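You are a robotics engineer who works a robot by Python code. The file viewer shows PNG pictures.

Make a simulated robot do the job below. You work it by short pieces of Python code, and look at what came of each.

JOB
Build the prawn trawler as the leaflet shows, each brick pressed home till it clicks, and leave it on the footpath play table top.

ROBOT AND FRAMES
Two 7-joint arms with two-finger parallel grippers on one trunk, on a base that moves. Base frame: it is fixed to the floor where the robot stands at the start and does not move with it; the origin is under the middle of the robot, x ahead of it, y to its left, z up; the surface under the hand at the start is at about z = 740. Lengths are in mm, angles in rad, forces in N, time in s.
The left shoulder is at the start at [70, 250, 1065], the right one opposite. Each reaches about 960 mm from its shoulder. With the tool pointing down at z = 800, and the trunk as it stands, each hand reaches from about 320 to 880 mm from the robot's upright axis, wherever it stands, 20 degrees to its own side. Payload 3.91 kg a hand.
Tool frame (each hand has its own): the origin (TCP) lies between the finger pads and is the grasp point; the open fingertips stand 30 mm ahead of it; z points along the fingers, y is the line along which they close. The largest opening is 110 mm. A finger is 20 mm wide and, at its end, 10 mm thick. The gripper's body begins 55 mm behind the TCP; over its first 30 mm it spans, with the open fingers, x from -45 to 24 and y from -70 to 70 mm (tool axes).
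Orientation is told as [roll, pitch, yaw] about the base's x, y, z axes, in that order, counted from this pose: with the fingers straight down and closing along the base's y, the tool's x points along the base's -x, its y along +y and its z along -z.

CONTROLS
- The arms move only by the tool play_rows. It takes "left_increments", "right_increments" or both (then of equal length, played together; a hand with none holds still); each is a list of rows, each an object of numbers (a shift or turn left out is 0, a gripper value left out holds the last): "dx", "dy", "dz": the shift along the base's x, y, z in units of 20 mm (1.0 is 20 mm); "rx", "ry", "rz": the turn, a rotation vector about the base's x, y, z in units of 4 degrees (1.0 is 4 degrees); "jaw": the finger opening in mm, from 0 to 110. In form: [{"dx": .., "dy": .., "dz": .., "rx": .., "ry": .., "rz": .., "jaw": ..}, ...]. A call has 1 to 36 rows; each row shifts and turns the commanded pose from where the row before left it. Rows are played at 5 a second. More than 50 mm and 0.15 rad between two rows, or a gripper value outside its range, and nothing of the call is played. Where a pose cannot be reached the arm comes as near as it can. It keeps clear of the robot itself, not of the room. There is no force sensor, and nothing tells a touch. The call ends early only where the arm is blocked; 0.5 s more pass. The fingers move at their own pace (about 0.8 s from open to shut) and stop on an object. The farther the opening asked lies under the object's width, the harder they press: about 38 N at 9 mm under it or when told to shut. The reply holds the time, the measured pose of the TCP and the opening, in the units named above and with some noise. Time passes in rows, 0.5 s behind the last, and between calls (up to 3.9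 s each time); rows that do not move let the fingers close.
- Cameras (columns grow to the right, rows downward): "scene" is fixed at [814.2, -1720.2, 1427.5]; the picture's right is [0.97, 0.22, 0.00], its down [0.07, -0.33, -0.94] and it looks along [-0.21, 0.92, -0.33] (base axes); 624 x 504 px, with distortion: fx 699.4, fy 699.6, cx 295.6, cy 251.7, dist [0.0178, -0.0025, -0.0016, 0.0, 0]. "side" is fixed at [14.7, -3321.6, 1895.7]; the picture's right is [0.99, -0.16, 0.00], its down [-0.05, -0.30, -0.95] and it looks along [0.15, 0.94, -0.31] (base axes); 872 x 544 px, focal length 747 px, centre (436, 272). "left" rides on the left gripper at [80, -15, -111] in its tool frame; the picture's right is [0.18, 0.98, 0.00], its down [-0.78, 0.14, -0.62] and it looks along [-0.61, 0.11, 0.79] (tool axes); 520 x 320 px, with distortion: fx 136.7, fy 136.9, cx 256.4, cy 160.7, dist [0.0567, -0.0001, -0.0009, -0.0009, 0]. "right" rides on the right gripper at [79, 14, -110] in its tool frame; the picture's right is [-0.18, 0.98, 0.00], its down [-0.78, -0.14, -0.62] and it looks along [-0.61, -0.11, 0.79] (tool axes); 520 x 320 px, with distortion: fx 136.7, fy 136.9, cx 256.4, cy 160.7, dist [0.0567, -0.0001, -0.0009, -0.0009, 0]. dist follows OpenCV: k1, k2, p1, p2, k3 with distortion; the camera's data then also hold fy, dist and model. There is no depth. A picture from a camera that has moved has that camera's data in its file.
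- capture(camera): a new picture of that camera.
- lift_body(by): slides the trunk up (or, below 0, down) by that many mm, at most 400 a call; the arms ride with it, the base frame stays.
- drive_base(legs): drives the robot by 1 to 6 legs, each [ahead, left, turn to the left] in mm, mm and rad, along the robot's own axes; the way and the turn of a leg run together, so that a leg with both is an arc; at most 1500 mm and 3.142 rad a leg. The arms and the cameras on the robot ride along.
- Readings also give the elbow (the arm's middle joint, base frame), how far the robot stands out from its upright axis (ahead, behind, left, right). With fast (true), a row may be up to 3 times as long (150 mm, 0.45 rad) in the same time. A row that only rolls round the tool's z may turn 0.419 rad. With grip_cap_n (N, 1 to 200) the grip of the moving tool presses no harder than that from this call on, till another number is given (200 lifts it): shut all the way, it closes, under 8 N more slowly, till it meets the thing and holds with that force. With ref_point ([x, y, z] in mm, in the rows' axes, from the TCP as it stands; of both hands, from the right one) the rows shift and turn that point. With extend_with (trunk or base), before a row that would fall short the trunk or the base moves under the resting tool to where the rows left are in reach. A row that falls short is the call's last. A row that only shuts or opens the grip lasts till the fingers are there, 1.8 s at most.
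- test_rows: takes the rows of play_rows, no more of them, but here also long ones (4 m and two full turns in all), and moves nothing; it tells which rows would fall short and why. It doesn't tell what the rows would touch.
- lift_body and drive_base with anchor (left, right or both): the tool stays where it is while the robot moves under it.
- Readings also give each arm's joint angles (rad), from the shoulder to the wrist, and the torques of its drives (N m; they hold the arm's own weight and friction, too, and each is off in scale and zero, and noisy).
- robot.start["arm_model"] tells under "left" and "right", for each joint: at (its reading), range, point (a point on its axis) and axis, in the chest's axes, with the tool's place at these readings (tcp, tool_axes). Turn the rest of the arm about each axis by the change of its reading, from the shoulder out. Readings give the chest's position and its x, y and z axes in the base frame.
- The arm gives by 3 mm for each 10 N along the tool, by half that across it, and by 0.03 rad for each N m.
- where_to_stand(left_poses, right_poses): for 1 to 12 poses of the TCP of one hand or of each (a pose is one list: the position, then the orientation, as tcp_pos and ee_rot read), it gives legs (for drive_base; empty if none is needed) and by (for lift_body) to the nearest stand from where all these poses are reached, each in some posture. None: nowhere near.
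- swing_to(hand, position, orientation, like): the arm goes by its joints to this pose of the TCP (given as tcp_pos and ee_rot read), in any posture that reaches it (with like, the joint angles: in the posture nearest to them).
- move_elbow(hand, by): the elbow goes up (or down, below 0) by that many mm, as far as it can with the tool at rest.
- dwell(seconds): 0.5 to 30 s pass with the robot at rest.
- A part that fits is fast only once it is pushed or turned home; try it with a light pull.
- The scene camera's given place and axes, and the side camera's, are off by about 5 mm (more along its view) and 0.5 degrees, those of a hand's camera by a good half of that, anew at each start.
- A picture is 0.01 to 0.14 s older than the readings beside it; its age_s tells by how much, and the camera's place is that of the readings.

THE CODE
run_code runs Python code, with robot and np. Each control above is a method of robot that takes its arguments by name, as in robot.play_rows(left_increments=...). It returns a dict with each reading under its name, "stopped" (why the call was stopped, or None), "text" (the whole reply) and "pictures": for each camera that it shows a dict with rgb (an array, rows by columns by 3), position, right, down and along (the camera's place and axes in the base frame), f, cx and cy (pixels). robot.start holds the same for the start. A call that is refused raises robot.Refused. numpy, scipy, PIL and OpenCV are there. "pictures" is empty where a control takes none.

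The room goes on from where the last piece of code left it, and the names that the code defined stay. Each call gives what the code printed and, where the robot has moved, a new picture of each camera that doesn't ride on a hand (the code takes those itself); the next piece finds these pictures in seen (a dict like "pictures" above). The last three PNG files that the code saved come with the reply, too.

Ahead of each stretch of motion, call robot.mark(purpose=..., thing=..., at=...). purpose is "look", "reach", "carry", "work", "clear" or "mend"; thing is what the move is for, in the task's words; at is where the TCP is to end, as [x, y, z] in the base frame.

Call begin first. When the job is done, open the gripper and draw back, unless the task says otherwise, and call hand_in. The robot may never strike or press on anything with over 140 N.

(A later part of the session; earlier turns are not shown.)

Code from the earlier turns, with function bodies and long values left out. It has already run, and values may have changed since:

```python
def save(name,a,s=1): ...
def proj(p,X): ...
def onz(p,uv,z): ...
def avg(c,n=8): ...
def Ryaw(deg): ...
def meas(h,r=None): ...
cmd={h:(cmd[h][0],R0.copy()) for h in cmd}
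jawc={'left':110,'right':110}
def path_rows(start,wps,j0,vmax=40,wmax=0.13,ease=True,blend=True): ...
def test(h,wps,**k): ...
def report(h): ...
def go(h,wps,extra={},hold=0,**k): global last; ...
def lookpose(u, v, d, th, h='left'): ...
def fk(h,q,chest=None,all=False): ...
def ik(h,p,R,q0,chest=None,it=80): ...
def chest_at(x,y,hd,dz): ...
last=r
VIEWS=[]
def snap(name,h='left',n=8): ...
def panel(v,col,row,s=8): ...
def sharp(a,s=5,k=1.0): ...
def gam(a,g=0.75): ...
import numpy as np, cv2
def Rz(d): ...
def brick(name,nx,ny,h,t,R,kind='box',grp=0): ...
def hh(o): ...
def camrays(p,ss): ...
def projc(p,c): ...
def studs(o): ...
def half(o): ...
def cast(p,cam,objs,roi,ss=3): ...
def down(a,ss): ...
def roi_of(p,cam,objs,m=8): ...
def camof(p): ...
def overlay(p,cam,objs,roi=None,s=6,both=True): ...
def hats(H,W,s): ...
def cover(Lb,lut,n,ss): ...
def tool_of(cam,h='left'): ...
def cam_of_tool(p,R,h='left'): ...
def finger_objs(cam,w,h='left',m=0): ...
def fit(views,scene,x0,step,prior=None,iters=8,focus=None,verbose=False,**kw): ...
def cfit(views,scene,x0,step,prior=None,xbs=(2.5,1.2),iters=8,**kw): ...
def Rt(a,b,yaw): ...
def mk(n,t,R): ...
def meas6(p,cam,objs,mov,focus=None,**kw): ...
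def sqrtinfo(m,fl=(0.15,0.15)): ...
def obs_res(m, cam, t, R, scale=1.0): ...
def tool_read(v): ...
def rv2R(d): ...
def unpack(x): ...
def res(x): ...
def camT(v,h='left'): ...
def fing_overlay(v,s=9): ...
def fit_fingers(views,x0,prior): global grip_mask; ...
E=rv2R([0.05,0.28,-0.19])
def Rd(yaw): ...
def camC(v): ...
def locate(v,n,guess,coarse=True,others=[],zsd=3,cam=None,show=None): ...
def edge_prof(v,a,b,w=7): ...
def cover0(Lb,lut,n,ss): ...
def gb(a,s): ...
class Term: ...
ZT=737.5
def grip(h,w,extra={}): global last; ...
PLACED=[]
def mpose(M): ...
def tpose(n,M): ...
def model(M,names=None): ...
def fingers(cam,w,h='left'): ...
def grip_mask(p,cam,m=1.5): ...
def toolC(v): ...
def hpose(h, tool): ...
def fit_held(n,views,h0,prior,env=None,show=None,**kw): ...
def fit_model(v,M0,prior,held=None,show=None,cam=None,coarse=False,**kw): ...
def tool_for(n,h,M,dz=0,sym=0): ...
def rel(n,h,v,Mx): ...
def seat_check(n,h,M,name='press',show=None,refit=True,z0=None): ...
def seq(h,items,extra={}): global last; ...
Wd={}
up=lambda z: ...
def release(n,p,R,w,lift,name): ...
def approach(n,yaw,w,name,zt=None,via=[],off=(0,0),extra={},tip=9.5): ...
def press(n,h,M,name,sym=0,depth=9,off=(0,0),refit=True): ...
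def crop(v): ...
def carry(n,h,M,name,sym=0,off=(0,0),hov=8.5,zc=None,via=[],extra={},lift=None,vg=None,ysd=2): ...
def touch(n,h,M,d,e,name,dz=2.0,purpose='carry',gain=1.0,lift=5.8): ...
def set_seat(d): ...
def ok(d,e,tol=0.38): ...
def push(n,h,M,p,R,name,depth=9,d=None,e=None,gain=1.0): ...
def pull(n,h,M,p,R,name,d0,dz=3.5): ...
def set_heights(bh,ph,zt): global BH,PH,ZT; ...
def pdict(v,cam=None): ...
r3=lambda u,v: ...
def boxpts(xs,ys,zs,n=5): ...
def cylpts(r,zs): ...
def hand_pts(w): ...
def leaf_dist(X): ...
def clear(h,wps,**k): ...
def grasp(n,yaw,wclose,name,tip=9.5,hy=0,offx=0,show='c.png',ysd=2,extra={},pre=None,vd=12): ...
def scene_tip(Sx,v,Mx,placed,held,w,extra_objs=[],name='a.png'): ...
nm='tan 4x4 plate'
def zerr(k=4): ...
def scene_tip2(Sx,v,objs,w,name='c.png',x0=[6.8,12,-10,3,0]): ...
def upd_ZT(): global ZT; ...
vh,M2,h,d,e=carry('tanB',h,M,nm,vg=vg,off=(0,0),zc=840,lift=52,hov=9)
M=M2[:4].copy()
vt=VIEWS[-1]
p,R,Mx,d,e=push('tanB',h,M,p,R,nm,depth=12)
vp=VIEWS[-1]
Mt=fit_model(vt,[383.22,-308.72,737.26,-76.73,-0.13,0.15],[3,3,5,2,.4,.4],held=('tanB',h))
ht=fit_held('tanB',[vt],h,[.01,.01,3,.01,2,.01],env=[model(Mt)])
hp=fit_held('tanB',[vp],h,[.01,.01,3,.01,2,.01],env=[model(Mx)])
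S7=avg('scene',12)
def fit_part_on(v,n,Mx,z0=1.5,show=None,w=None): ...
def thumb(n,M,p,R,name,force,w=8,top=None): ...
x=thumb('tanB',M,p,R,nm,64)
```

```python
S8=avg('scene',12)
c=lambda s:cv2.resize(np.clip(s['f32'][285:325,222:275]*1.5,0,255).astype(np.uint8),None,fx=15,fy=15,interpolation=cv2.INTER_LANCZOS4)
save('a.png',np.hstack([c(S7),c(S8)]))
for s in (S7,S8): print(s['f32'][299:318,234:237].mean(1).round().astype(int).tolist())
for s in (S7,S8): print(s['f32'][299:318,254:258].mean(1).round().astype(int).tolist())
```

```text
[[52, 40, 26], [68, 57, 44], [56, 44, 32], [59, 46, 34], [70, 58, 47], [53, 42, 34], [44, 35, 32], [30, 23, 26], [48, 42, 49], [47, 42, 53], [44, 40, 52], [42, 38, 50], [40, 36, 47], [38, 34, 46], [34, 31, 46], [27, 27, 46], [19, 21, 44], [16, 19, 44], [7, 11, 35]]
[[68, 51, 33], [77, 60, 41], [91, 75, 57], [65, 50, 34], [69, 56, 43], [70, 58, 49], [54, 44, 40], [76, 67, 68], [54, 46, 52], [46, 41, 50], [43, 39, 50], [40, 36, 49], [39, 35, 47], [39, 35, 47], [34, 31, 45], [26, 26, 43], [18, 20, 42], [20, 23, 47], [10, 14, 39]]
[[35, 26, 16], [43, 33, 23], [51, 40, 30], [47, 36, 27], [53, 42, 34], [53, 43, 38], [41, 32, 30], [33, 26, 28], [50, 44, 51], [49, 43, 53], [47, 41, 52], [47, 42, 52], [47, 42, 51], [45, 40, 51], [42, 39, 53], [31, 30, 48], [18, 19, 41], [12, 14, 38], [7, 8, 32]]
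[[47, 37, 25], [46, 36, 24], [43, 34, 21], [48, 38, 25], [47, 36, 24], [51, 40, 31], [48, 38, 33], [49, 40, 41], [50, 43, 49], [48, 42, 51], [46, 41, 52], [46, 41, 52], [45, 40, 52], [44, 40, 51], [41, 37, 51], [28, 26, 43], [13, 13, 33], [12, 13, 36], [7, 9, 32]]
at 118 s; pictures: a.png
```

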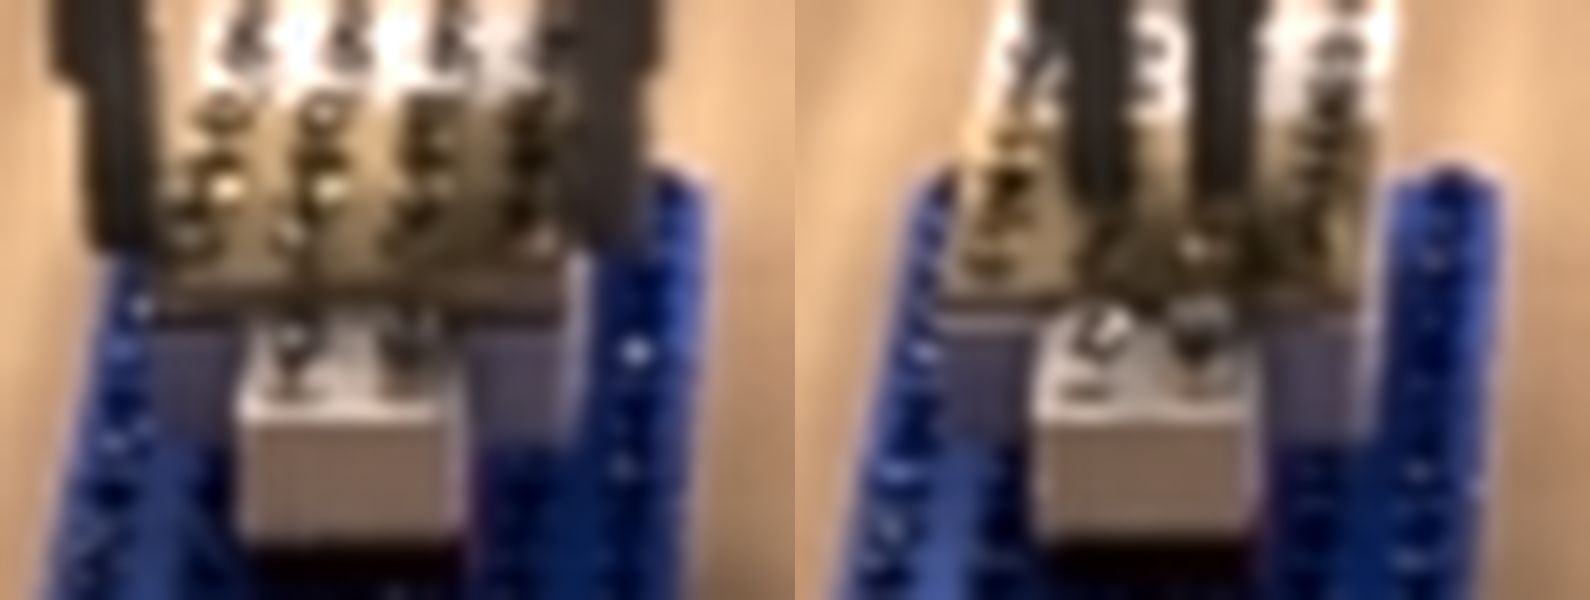

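```python
set_heights(19.7,5.8,ZT); M[:2]=x[:2]; M[3]=x[3]; M[2]-=0.6
robot.mark(purpose='clear',thing=nm,at=(p+up(30)).round().tolist())
seq('left',[('path',[(p+up(30),R,None,14)])]); PLACED.append('tanB')
v=approach('tanA',Wd['tanA'][3]-90,82,nm,tip=4,zt=825,via=[(p+[-10,90,34],Rd(-70),82,42)])
print(upd_ZT())
```

```text
left t 119.7 pos [ 386.3 -325.3  846. ] err [-0.4 -0.7 -1.6] rot err deg [ 0.18 -0.01 -0.13] w 7.6 stopped None
leaflet clearance 177 (row 6 of 17), at the end 335
left t 124.2 pos [420.7 256.2 789.8] err [-1.2  0.4 -3.7] rot err deg [-0.2  -0.17 -0.47] w 82.4 stopped None
view 55 pre tanA mount [  79.   -14.6 -112.2]
tanA [421.85 259.36 740.76  61.74] sd [0.1  0.08 0.19 0.13] rms 6.0
739.3098307866422
at 124 s; pictures: scene, side, b.png, a.png
```

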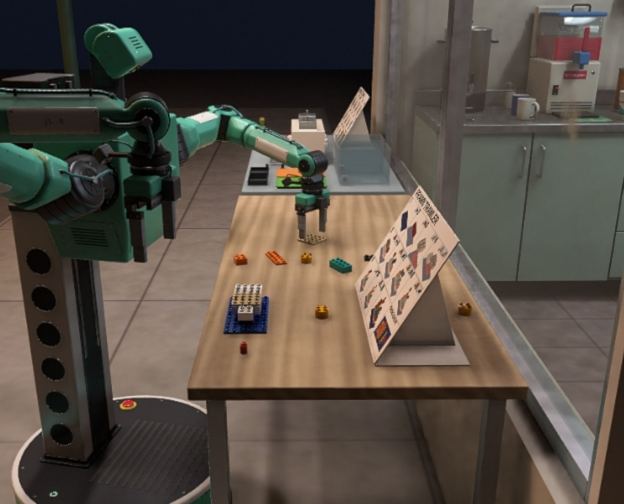

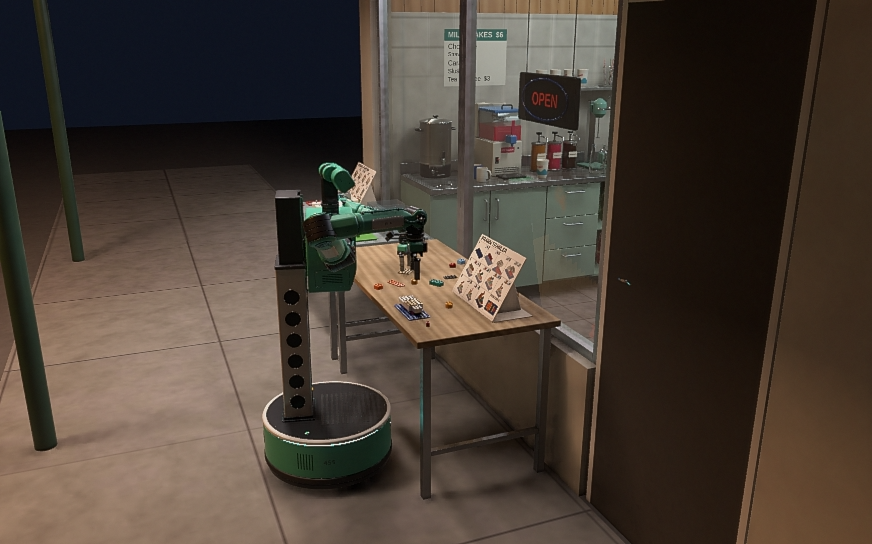

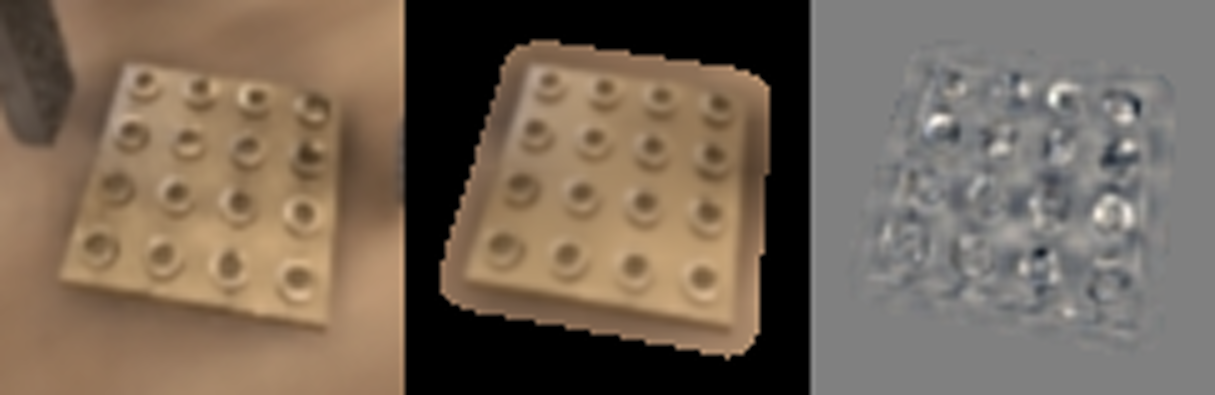

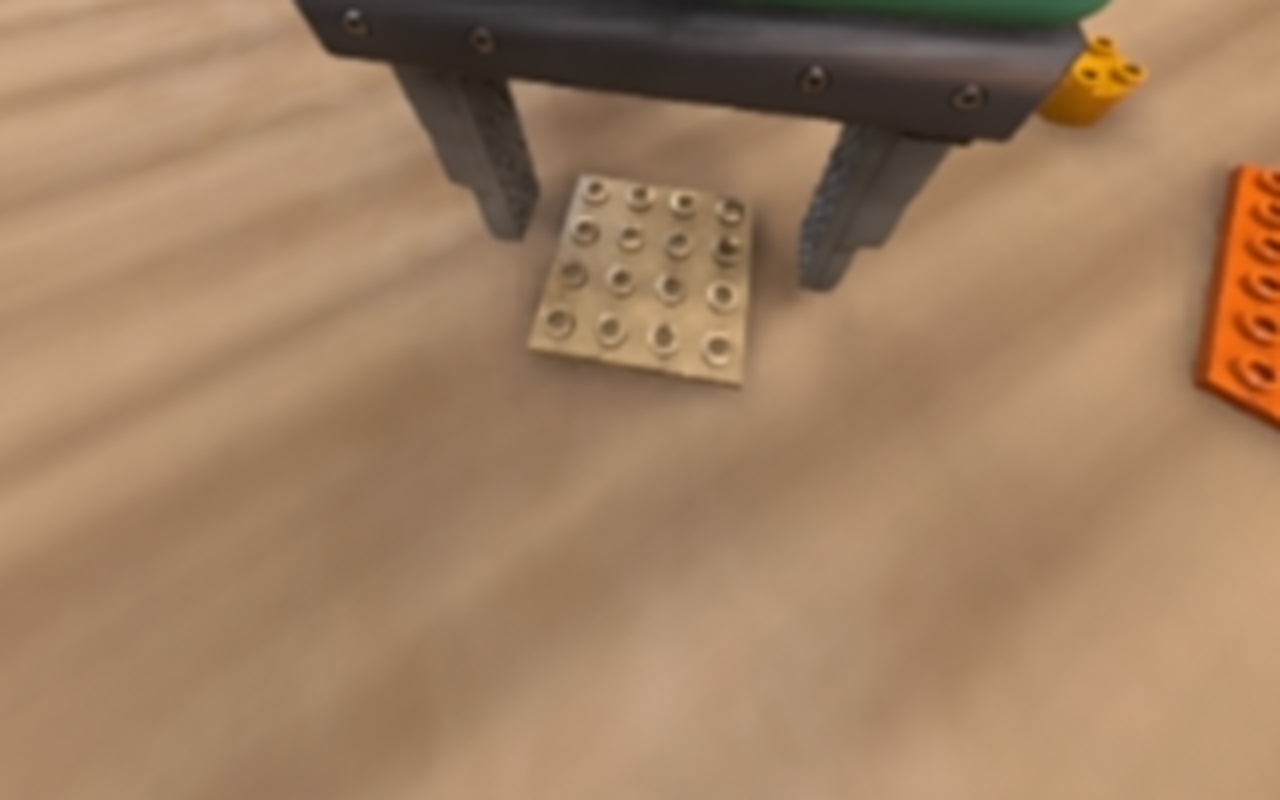

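```python
vg,h=grasp('tanA',Wd['tanA'][3]-90,50,nm,tip=4.2,hy=0,vd=5,pre=10)
hf=fit_held('tanA',[vg],h,[3,1,3,2,2,2])
h[2]=33.5; h=fit_held('tanA',[vg],h,[3,1,.1,2,.1,.1])
vh,M2,h,d,e=carry('tanA',h,M,nm,vg=vg,off=(-1.5,0),zc=845,lift=45,hov=9.5)
```

```text
leaflet clearance 332 (row 3 of 4), at the end 332
left t 125.8 pos [422.4 257.5 771.2] err [-0.3 -1.3 -2.3] rot err deg [-0.16  0.13 -0.47] w 62.5 stopped None
view 56 grip tanA mount [  81.3  -14.2 -110.8]
held tanA [ 0.69  0.4  34.12 -0.04 -0.01  0.03] sd [0.07 0.07 0.09 0.11 0.09 0.1 ] [5.9]
held tanA [ 1.55  0.1  32.17 -0.54  0.35 -1.5 ] sd [0.11 0.07 0.16 0.13 0.24 0.29] [6.0]
held tanA [ 0.93  0.35 33.44 -0.03 -0.02  0.  ] sd [0.07 0.07 0.09 0.11 0.09 0.1 ] [5.8]
leaflet clearance 185 (row 10 of 18), at the end 235
left t 130.4 pos [ 370.1 -261.2  823.6] err [-1.5  0.5 -3.5] rot err deg [-0.08  0.01 -0.09] w 62.5 stopped None
view 57 hover tanA mount [  80.4  -14.6 -112. ]
model [ 382.79 -308.6   739.01  -76.71   -0.36   -0.02] sd [0.09 0.07 0.18 0.06 0.11 0.1 ] 4.2
held tanA [ 0.98  0.21 33.35  0.11  0.01 -0.04] sd [0.06 0.05 0.08 0.08 0.09 0.09] [5.9, 5.5]
  part off its seat (i,j,up) [-0.88  0.05  9.82] deg [0.02 0.38 0.18]
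at 130 s; pictures: scene, side, a.png, b.png, c.png
```

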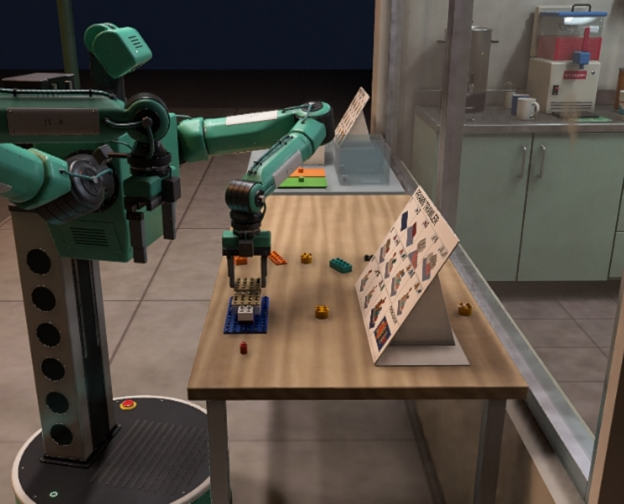

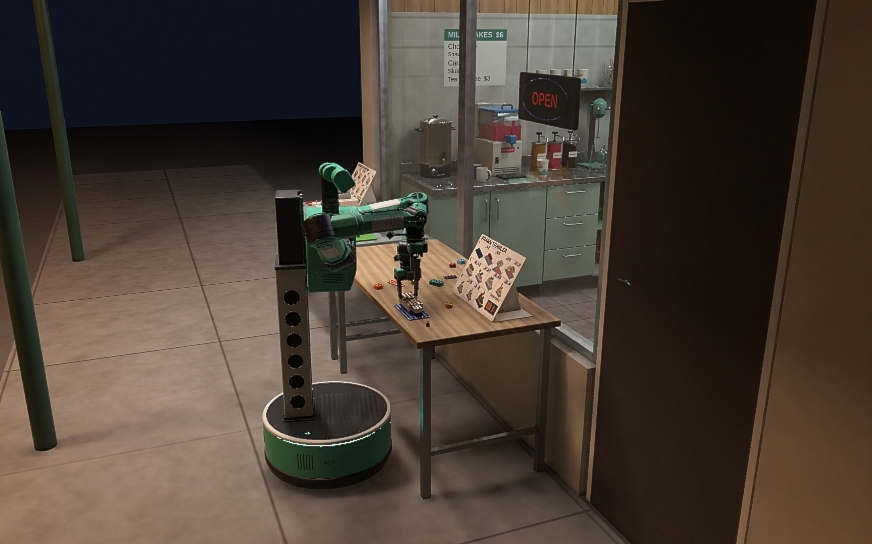

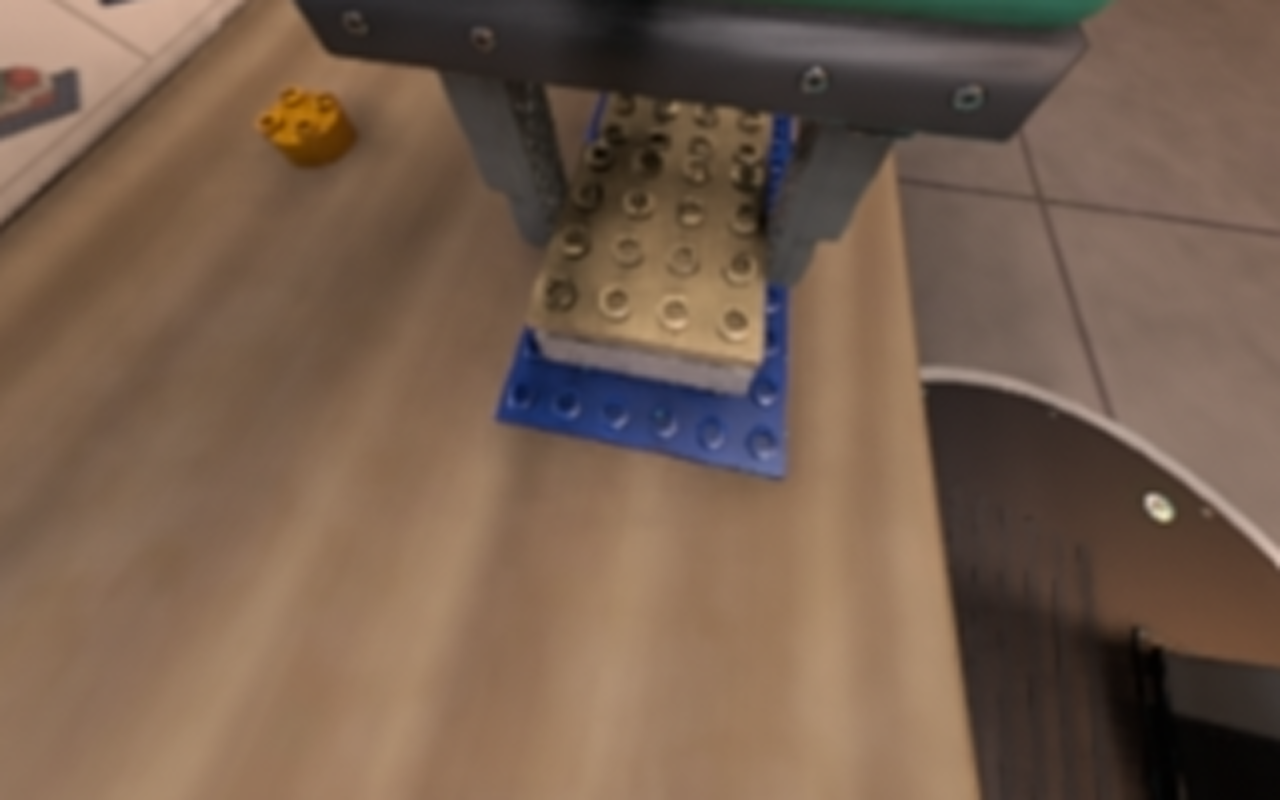

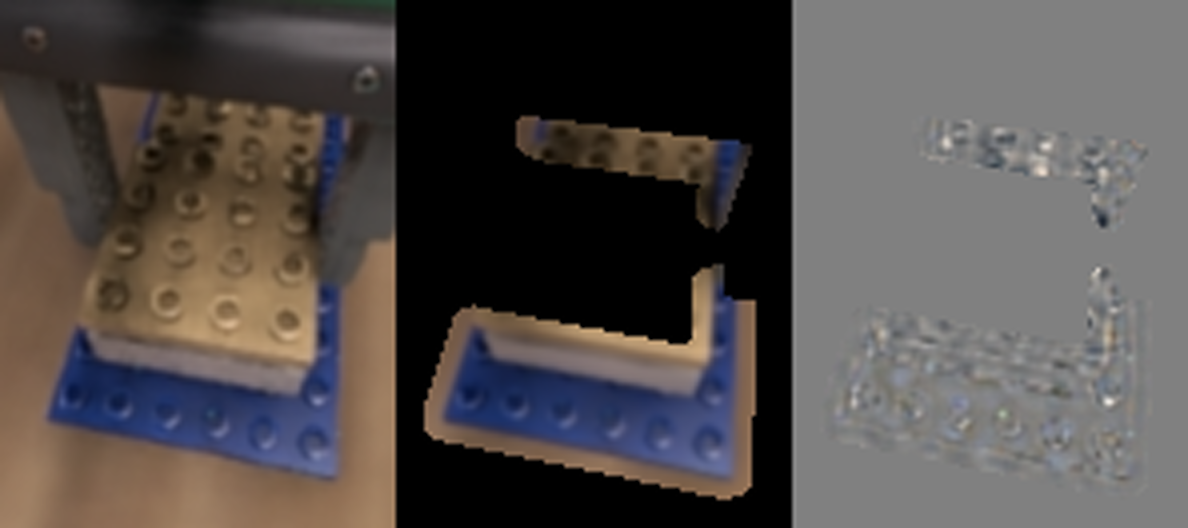

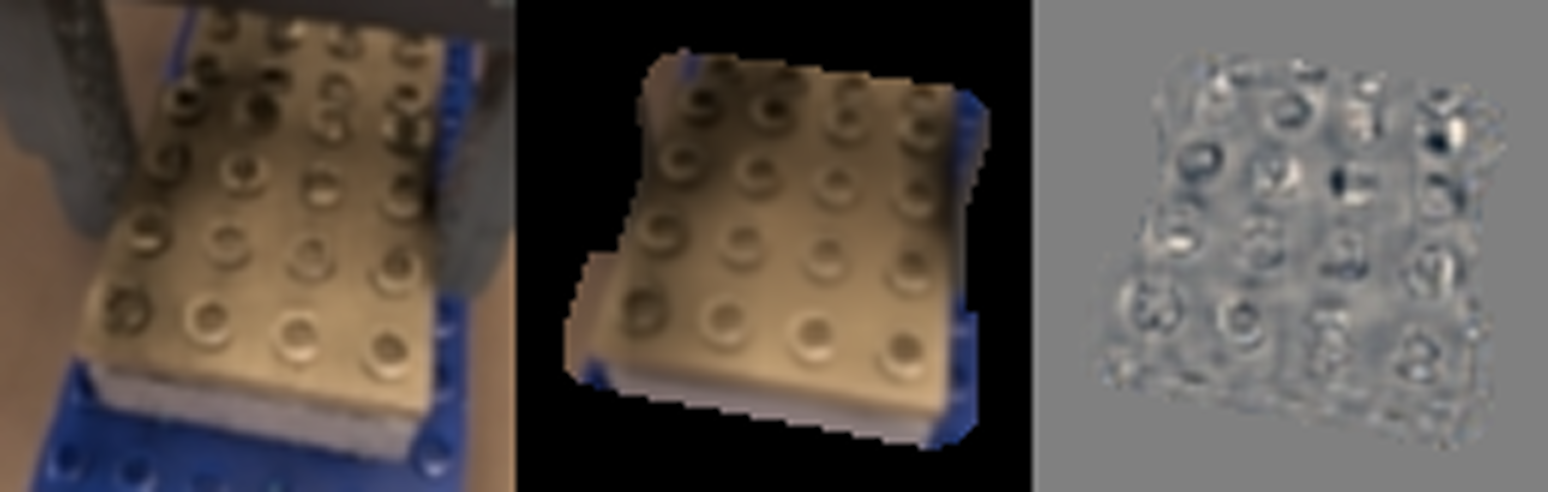

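```python
h[1]=0.18; h[3]=0.02; d,e=rel('tanA',h,vh,M2)
BIAS=np.array([-0.05,-0.12,0.]); M=M2[:4].copy(); set_seat(d)
p,R,Mx,d,e=touch('tanA',h,M,d,e,nm,dz=1.0,lift=7)
```

```text
part off its seat (i,j,up) [-0.88  0.02  9.82] deg [0.02 0.38 0.09]
seat z 817.26
left t 131.6 pos [ 370.4 -261.8  818.6] err [-1.3  0.7  0.3] rot err deg [-0.09  0.06 -0.12] w 62.5 stopped None
view 58 touch tanA mount [  80.   -15.8 -111.6]
model [ 382.77 -308.29  737.49  -76.77   -0.78   -0.27] sd [0.08 0.06 0.17 0.05 0.1  0.09] 4.2
  part off its seat (i,j,up) [ 0.6  -0.08  2.9 ] deg [-0.13  0.85  0.05]
at 132 s; pictures: scene, side, a.png
```

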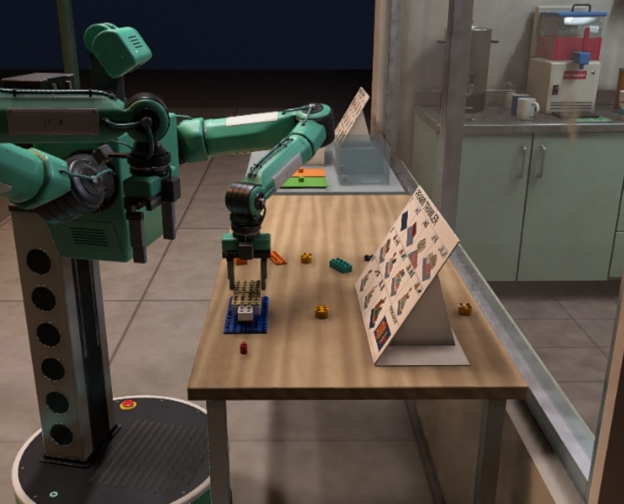

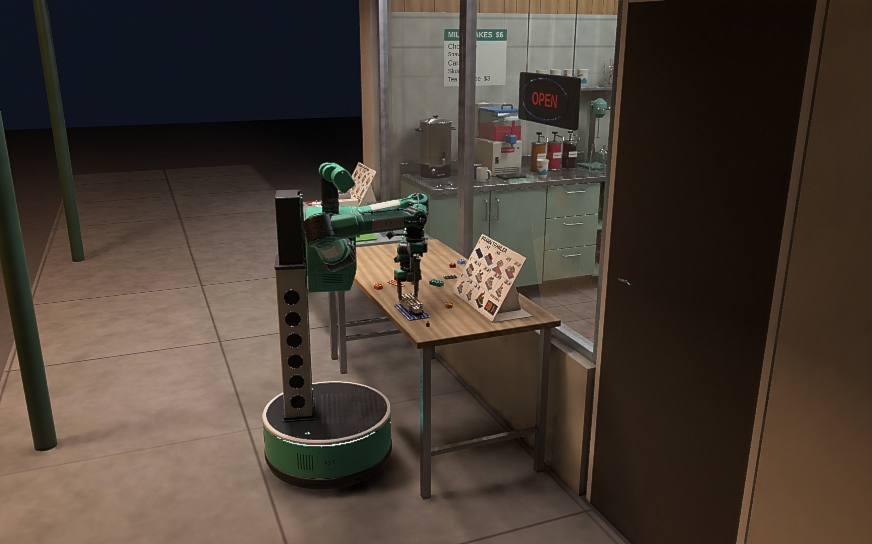

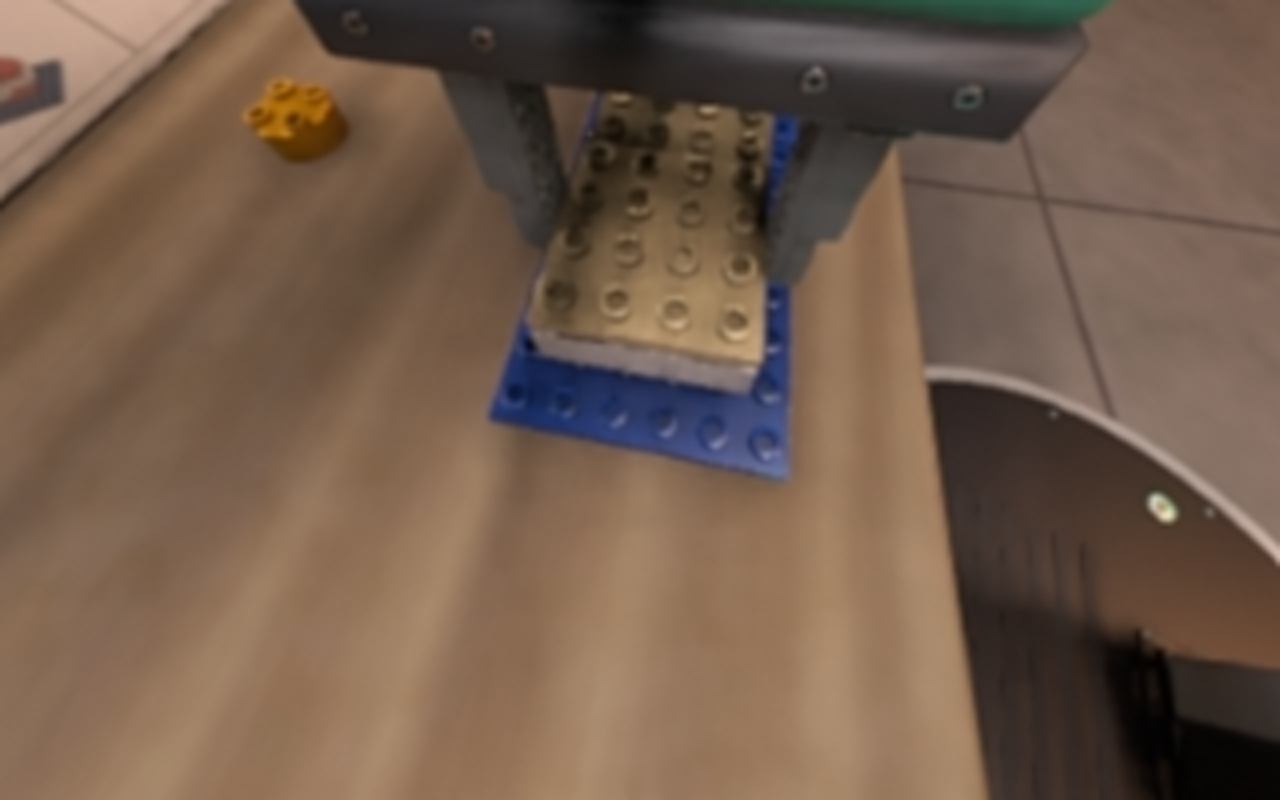

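```python
robot.mark(purpose='work',thing=nm,at=(p+up(10)).round().tolist())
pc=p+(E@R)@[h[0],0,0]+Rz(M[3])@[1.5,0,0]
seq('left',[('jaw',74),('path',[(pc+up(19),R,None,12)]),('jaw',8),('path',[(pc+up(14),R,None,5)])])
M[:2]=Mx[:2]; M[3]=Mx[3]
x=thumb('tanA',M,pc,R,nm,66)
```

```text
left t 134.2 pos [ 370.3 -263.8  828.4] err [-1.5 -0.8 -2.9] rot err deg [-0.06  0.19 -0.  ] w 7.8 stopped None
left t 135.5 pos [ 369.5 -263.2  825.1] err [-2.3 -0.2 14.6] rot err deg [-0.04  0.08 -0.  ] w 7.3 stopped None
view 59 press thumb tanA mount [  81.1  -14.7 -112.6]
model [ 383.07 -308.3   721.79  -76.54   -0.19   -0.09] tanA over its seat 1.45 (sd 0.21) tilt [-1.29 -0.7 ] rms 4.0
  hand over the seat pose by 10.4, force about 57 N [6.52, -2.48, -3.72, -0.93, -0.17, 0.42, 0.09]
at 136 s; pictures: scene, side, b.png, a.png
```

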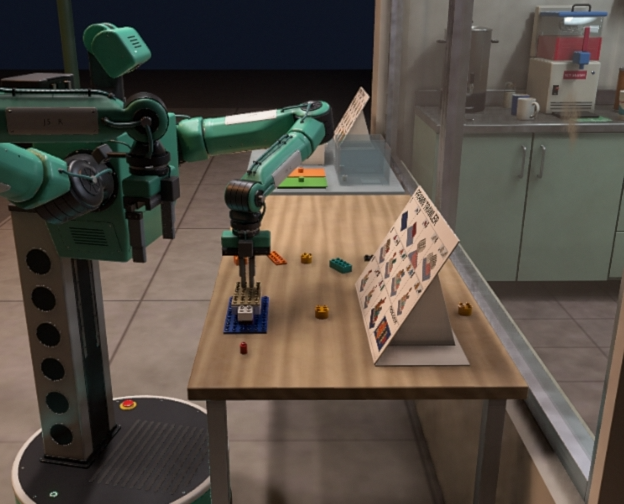

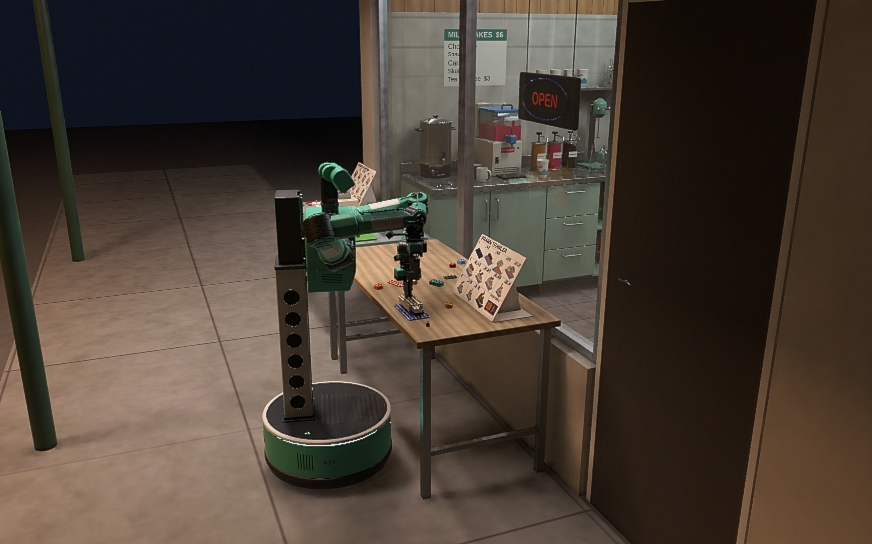

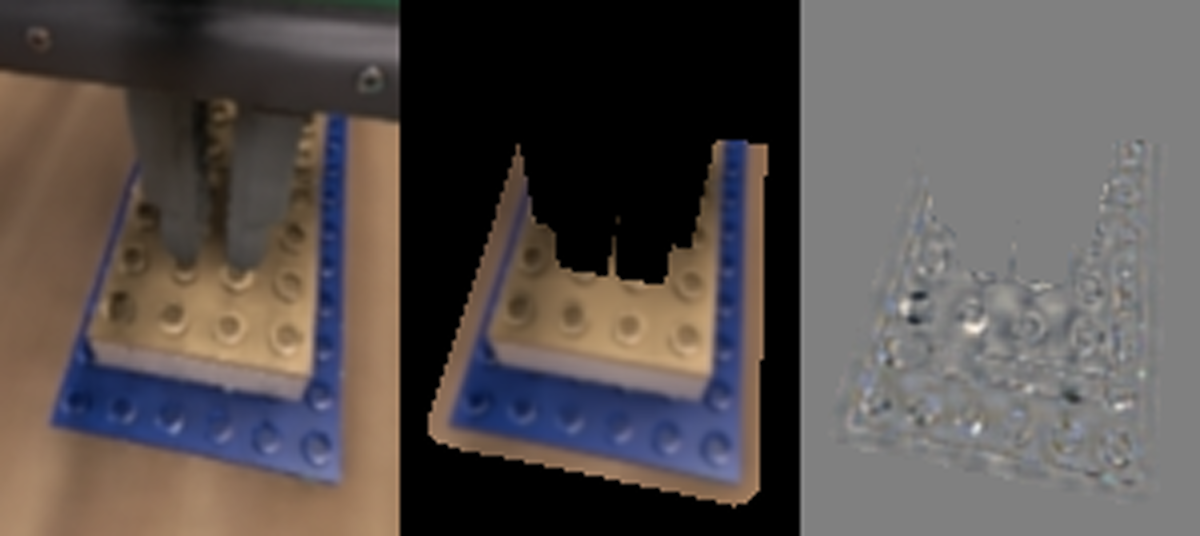

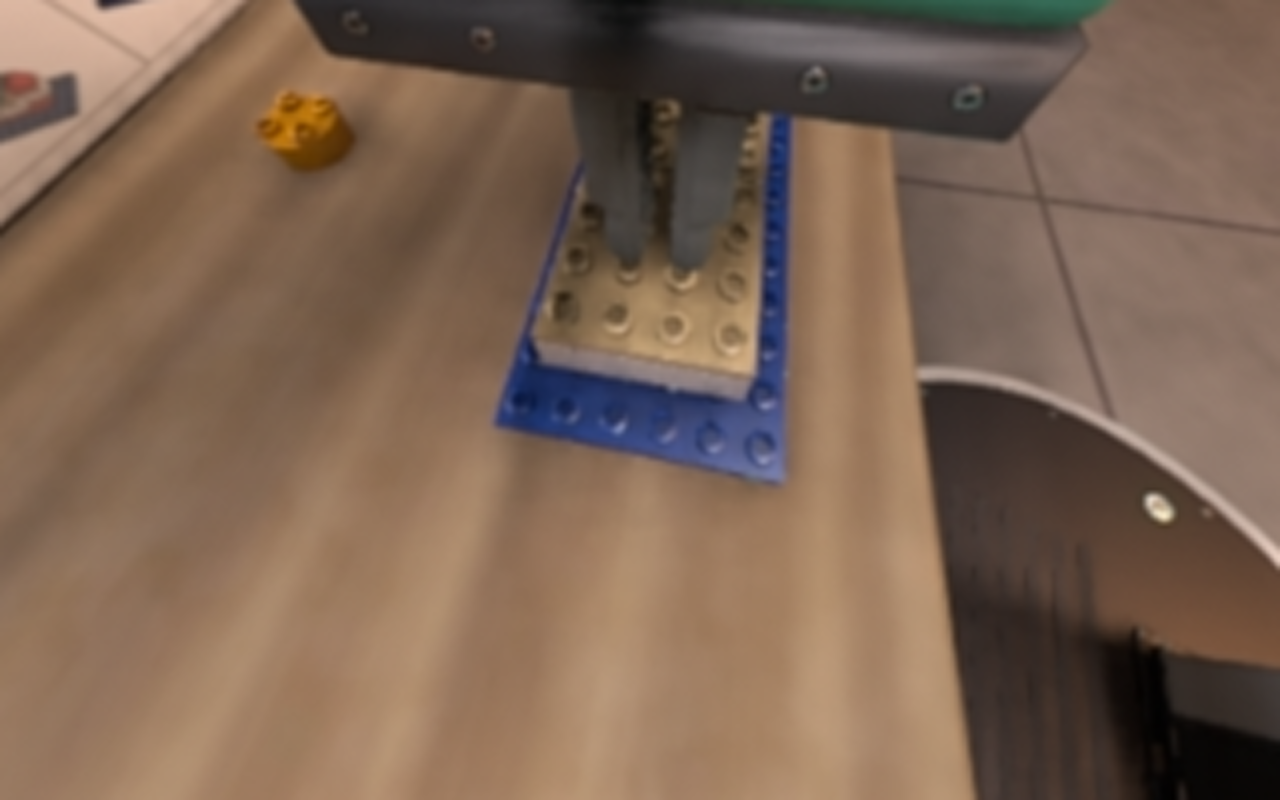

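```python
M[:2]=x[:2]; M[3]=x[3]
robot.mark(purpose='clear',thing='tan 4x4 plate',at=[float(a) for a in (pc+up(30))])
seq('left',[('path',[(pc+up(30),R,None,14)])])
PLACED.append('tanA')
print(M, PLACED, cmd['left'], jawc)
import inspect
```

```text
left t 136.9 pos [ 371.  -262.8  845.6] err [-0.8  0.2 -1.7] rot err deg [-0.03  0.31 -0.12] w 7.6 stopped None
[ 383.0651327  -308.2953746   739.01018568  -76.53800586] ['rB', 'rA', 'wD', 'wB', 'wA', 'wC', 'w22', 'tanB', 'tanA'] (array([ 371.79235394, -263.02797491,  847.25839281]), array([[-0.23268913,  0.9725396 ,  0.00474374],
       [ 0.97254972,  0.23269444, -0.00059118],
       [-0.00167878,  0.00447596, -0.99998857]])) {'left': 8, 'right': 110}
at 137 s; pictures: scene, side
```

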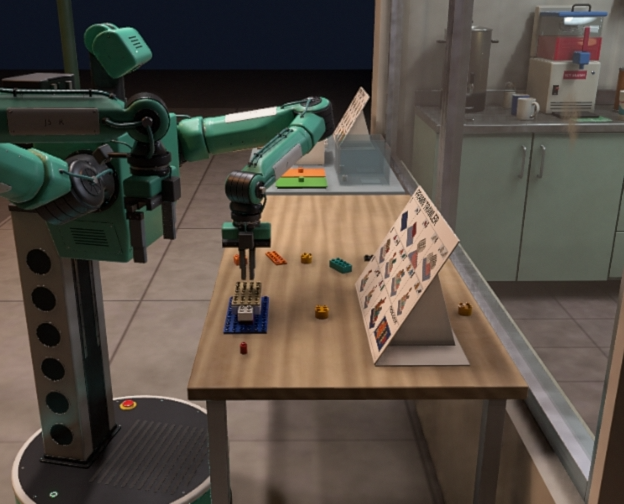

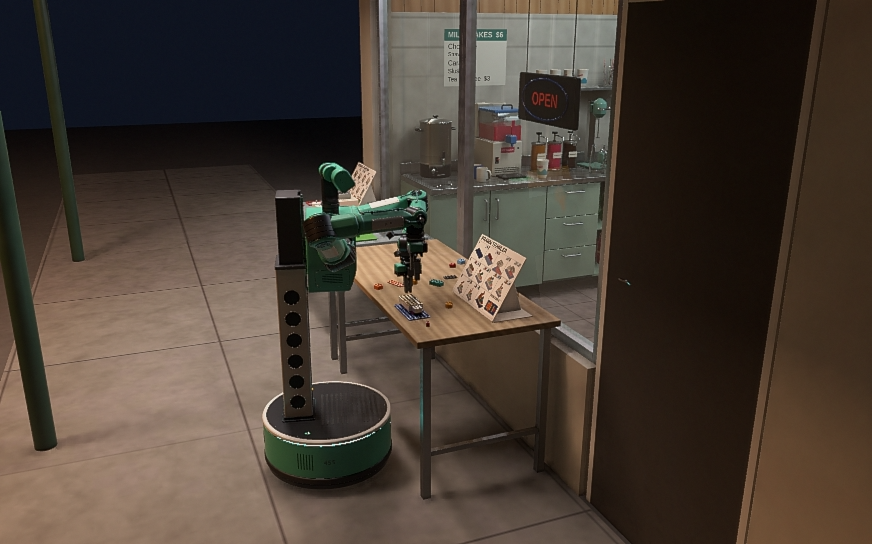

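```python
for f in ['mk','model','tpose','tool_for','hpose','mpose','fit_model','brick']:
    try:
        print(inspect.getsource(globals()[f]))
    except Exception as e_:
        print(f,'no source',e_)
ims=[]
for k in (26,31,55):
    v=VIEWS[k]; 
    try:
        uv=proj(v,np.array([[660,297,750.]]))
        print(k,uv, v['cmd'][0].round())
    except Exception as e_: print(e_)
save('a.png',VIEWS[26]['rgb'][::-1,::-1],3); save('b.png',VIEWS[31]['rgb'][::-1,::-1],3)
```

```text
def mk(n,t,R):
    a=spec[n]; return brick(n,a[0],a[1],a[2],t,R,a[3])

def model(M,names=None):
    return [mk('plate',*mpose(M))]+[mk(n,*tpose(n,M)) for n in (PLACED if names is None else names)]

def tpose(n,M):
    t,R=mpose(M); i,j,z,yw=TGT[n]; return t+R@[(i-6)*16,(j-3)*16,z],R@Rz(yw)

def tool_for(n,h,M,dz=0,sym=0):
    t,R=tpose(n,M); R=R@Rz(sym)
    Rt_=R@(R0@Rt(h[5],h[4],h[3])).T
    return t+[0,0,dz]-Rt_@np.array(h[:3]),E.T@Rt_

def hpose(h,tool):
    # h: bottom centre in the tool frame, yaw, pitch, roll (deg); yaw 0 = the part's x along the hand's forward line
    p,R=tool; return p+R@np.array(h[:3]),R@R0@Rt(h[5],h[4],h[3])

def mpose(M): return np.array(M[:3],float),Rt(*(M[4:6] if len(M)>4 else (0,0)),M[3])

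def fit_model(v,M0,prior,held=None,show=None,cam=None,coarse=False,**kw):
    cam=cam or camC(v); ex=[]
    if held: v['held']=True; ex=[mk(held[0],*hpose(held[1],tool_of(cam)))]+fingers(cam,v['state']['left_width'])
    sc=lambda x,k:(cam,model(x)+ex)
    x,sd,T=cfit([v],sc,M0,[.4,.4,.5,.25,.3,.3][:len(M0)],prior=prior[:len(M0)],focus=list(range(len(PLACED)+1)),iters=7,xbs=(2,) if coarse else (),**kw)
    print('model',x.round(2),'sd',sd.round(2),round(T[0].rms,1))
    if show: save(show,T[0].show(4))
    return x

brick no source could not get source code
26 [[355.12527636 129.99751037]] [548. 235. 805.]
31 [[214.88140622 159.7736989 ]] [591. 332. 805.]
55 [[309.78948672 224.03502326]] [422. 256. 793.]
at 137 s; pictures: a.png, b.png
```

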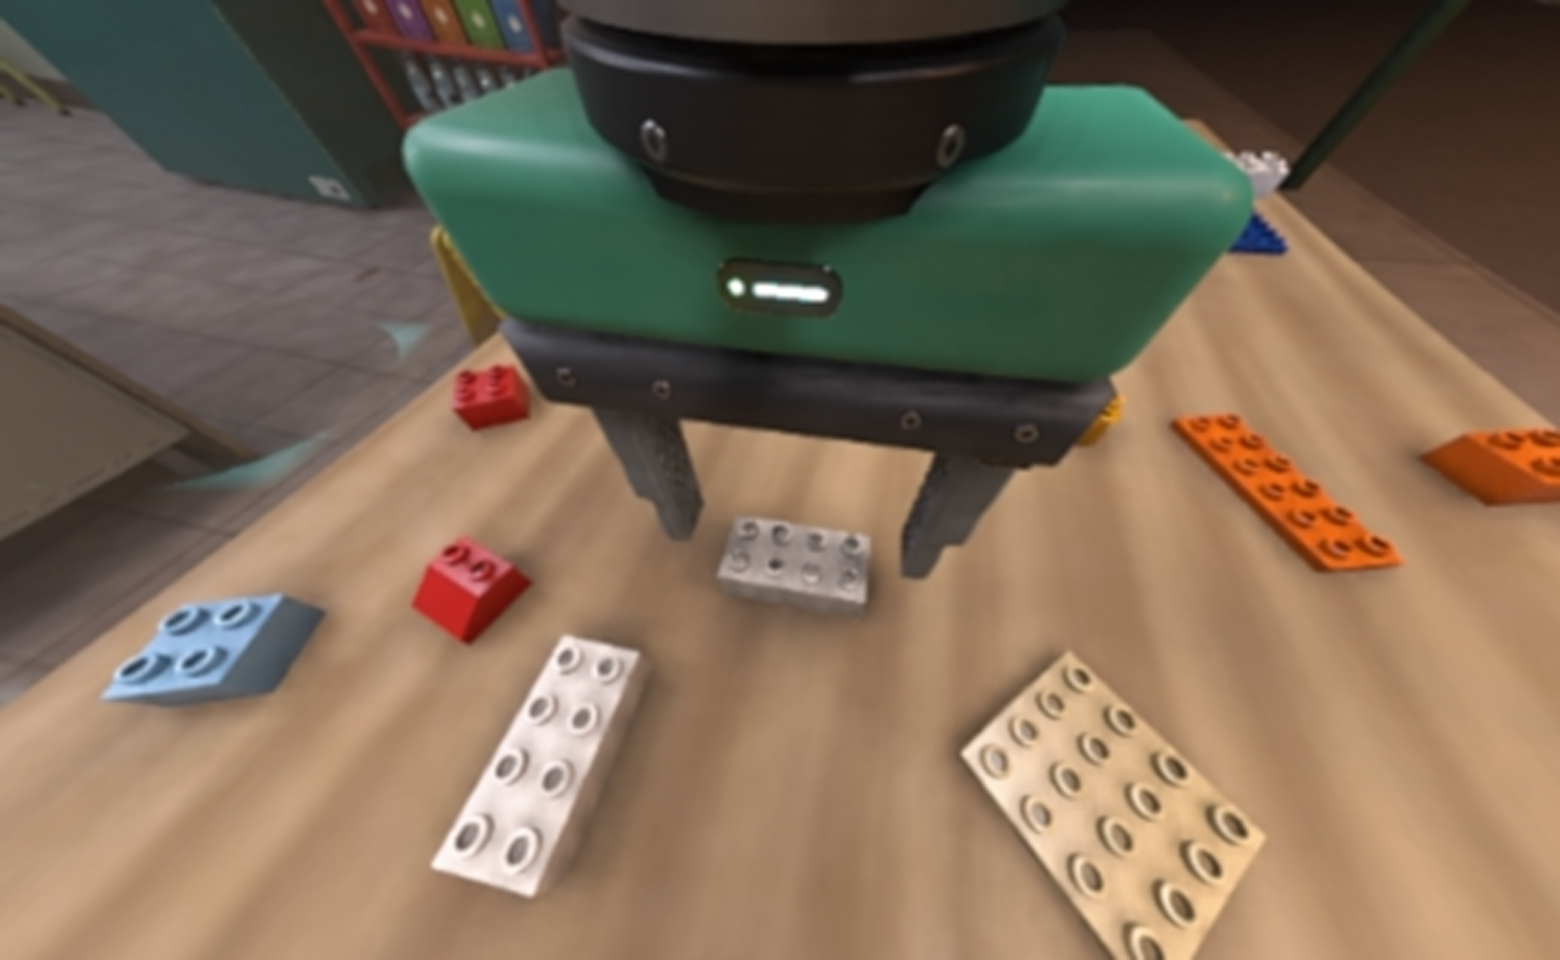

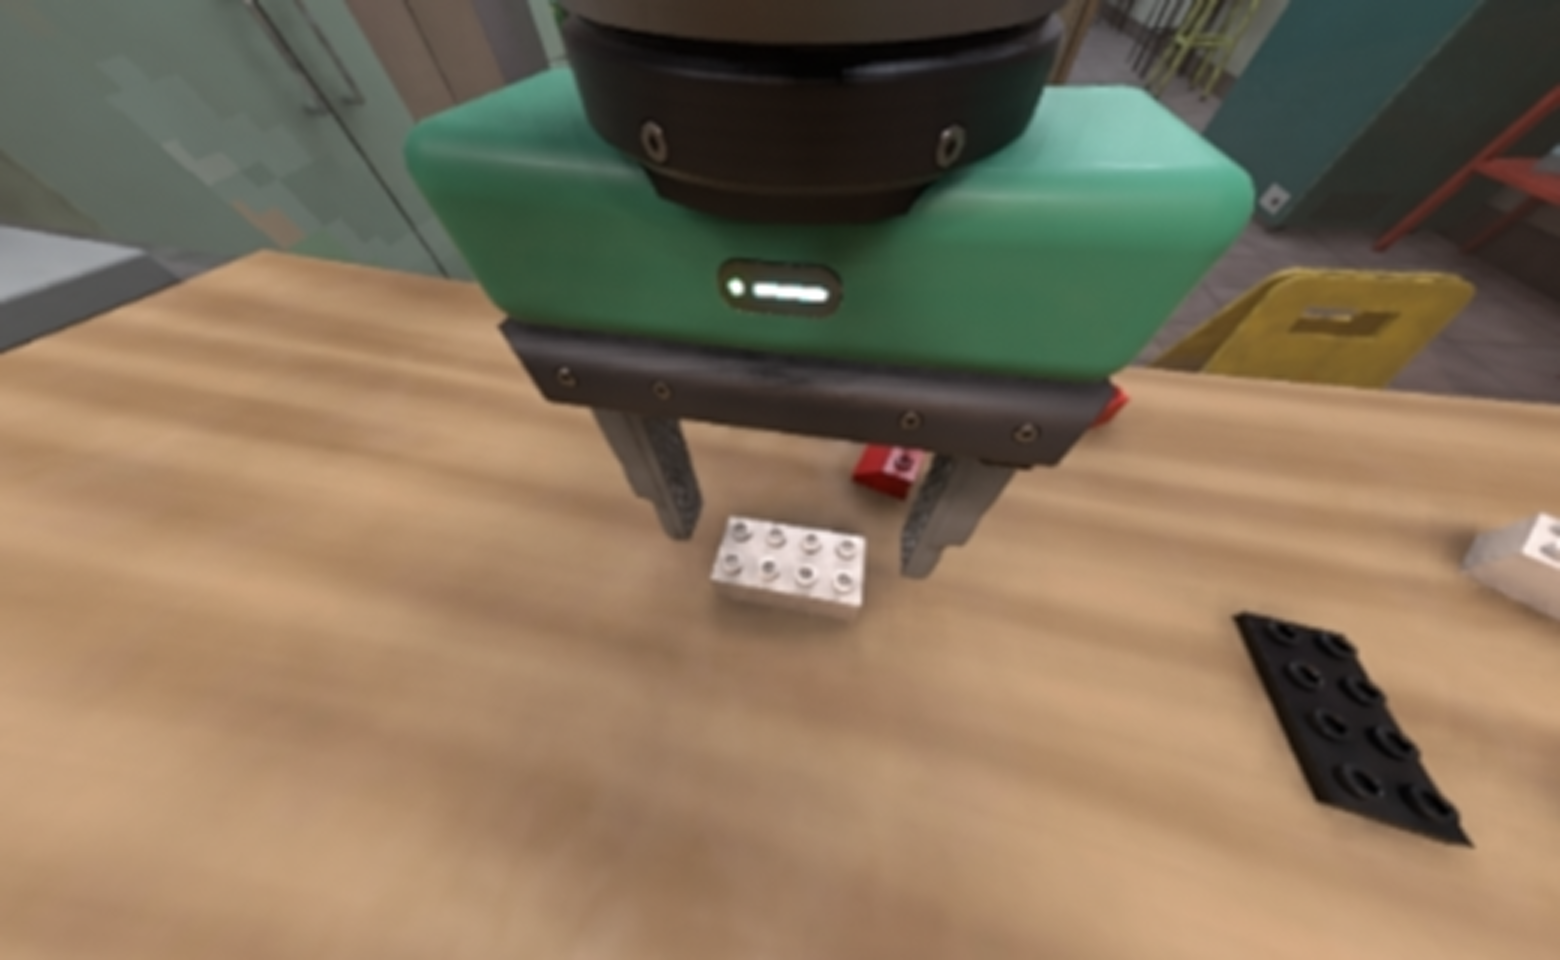

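```python
v=VIEWS[26]
a=onz(v,[[367.7,135.7],[358.7,130]],761); print(a)
print(onz(VIEWS[31],[[218.3,165]],761))
print(last['left_joint angles'] if 'left_joint angles' in last else last.keys())
print([j['range'] for j in robot.start['arm_model']['left']['joints']] if 'joints' in robot.start['arm_model']['left'] else robot.start['arm_model']['left'])
```

```text
[[669.85676089 299.29990458 761.        ]
 [653.8367281  299.62191013 761.        ]]
[[657.87917345 304.24577473 761.        ]]
[1.759, 0.258, -1.834, 2.157, 1.604, -1.292, 0.536]
{'at': [1.5804, 0.24976, -1.12504, 1.7455, 1.66382, -2.00975, 1.51861], 'range': [[-1.15192, 2.96706], [-0.40143, 2.56563], [-2.56563, 2.56563], [0.03491, 2.51327], [-2.86234, 2.86234], [-2.00713, 2.00713], [-3.00197, 3.00197]], 'point': [[68.5, 175.2, -1.5], [68.5, 250.8, -1.5], [184.8, 280.5, -0.3], [460.4, 332.2, 11.4], [485.8, 227.0, 63.5], [497.5, -0.3, 170.6], [497.6, -0.4, 115.6]], 'axis': [[0.0, -1.0, 0.0007], [-0.0111, 0.0007, 0.9999], [-0.9689, -0.2472, -0.0106], [0.1166, -0.4184, -0.9008], [-0.0465, 0.9036, -0.4257], [-0.9986, -0.0523, -0.0018], [-0.0019, 0.0007, 1.0]], 'slides': [False, False, False, False, False, False, False], 'tcp': [497.9, -0.5, -19.4], 'tool_axes': [[-1.0, -0.0001, -0.0019], [-0.0001, 1.0, -0.0007], [0.0019, -0.0007, -1.0]]}
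at 137 s; pictures: none, as the robot has not moved
```

```python
upd_ZT(); print(ZT)
Wd['sl']=locate(VIEWS[26],'sl',[662,307.5,738,89],zsd=1.5,show='a.png')
for yw in (89,-91):
    p0,Rn=cmd['left']
    mid=(-76.6+yw)/2
    wps=[(np.array([500,20,870.]),Rd(mid),48,42),(np.array([650,270,830.]),Rd(yw),None,42),(np.array([662,305,808.]),Rd(yw),None,25),(np.array([662,305,776.]),Rd(yw),None,25)]
    clear('left',wps); test('left',wps)
q=np.array(last['left_joint angles'])
for P,yw in (((662,305,776),89),((662,305,776),-91),((398,-370,820),103.4),((398,-370,820),-76.6)):
    qq,err,mg=ik('left',np.array(P,float),E@Rd(yw),q); print(P,yw,qq.round(2),round(err,2),round(mg,2))
```

```text
739.4474619524219
sl [675.26 308.66 733.4   87.91] sd [0.32 0.06 0.36 0.21] rms 4.4
leaflet clearance 125 (row 13 of 27), at the end 250
27 rows: every row is in reach
leaflet clearance 124 (row 6 of 19), at the end 299
19 rows: every row is in reach
(662, 305, 776) 89 [ 1.36  1.01 -1.49  1.13  1.51 -1.43  1.68] 0.0 0.58
(662, 305, 776) -91 [ 1.36  1.01 -1.5   1.13  1.51 -1.43 -1.47] 0.0 0.58
(398, -370, 820) 103.4 [ 2.4  -0.4  -2.4   1.84  2.7  -0.53  3.  ] 28.95 0.0
(398, -370, 820) -76.6 [ 1.59  0.01 -1.74  1.84  1.55 -1.4   0.49] 0.0 0.42
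at 137 s; pictures: scene, side, a.png
```

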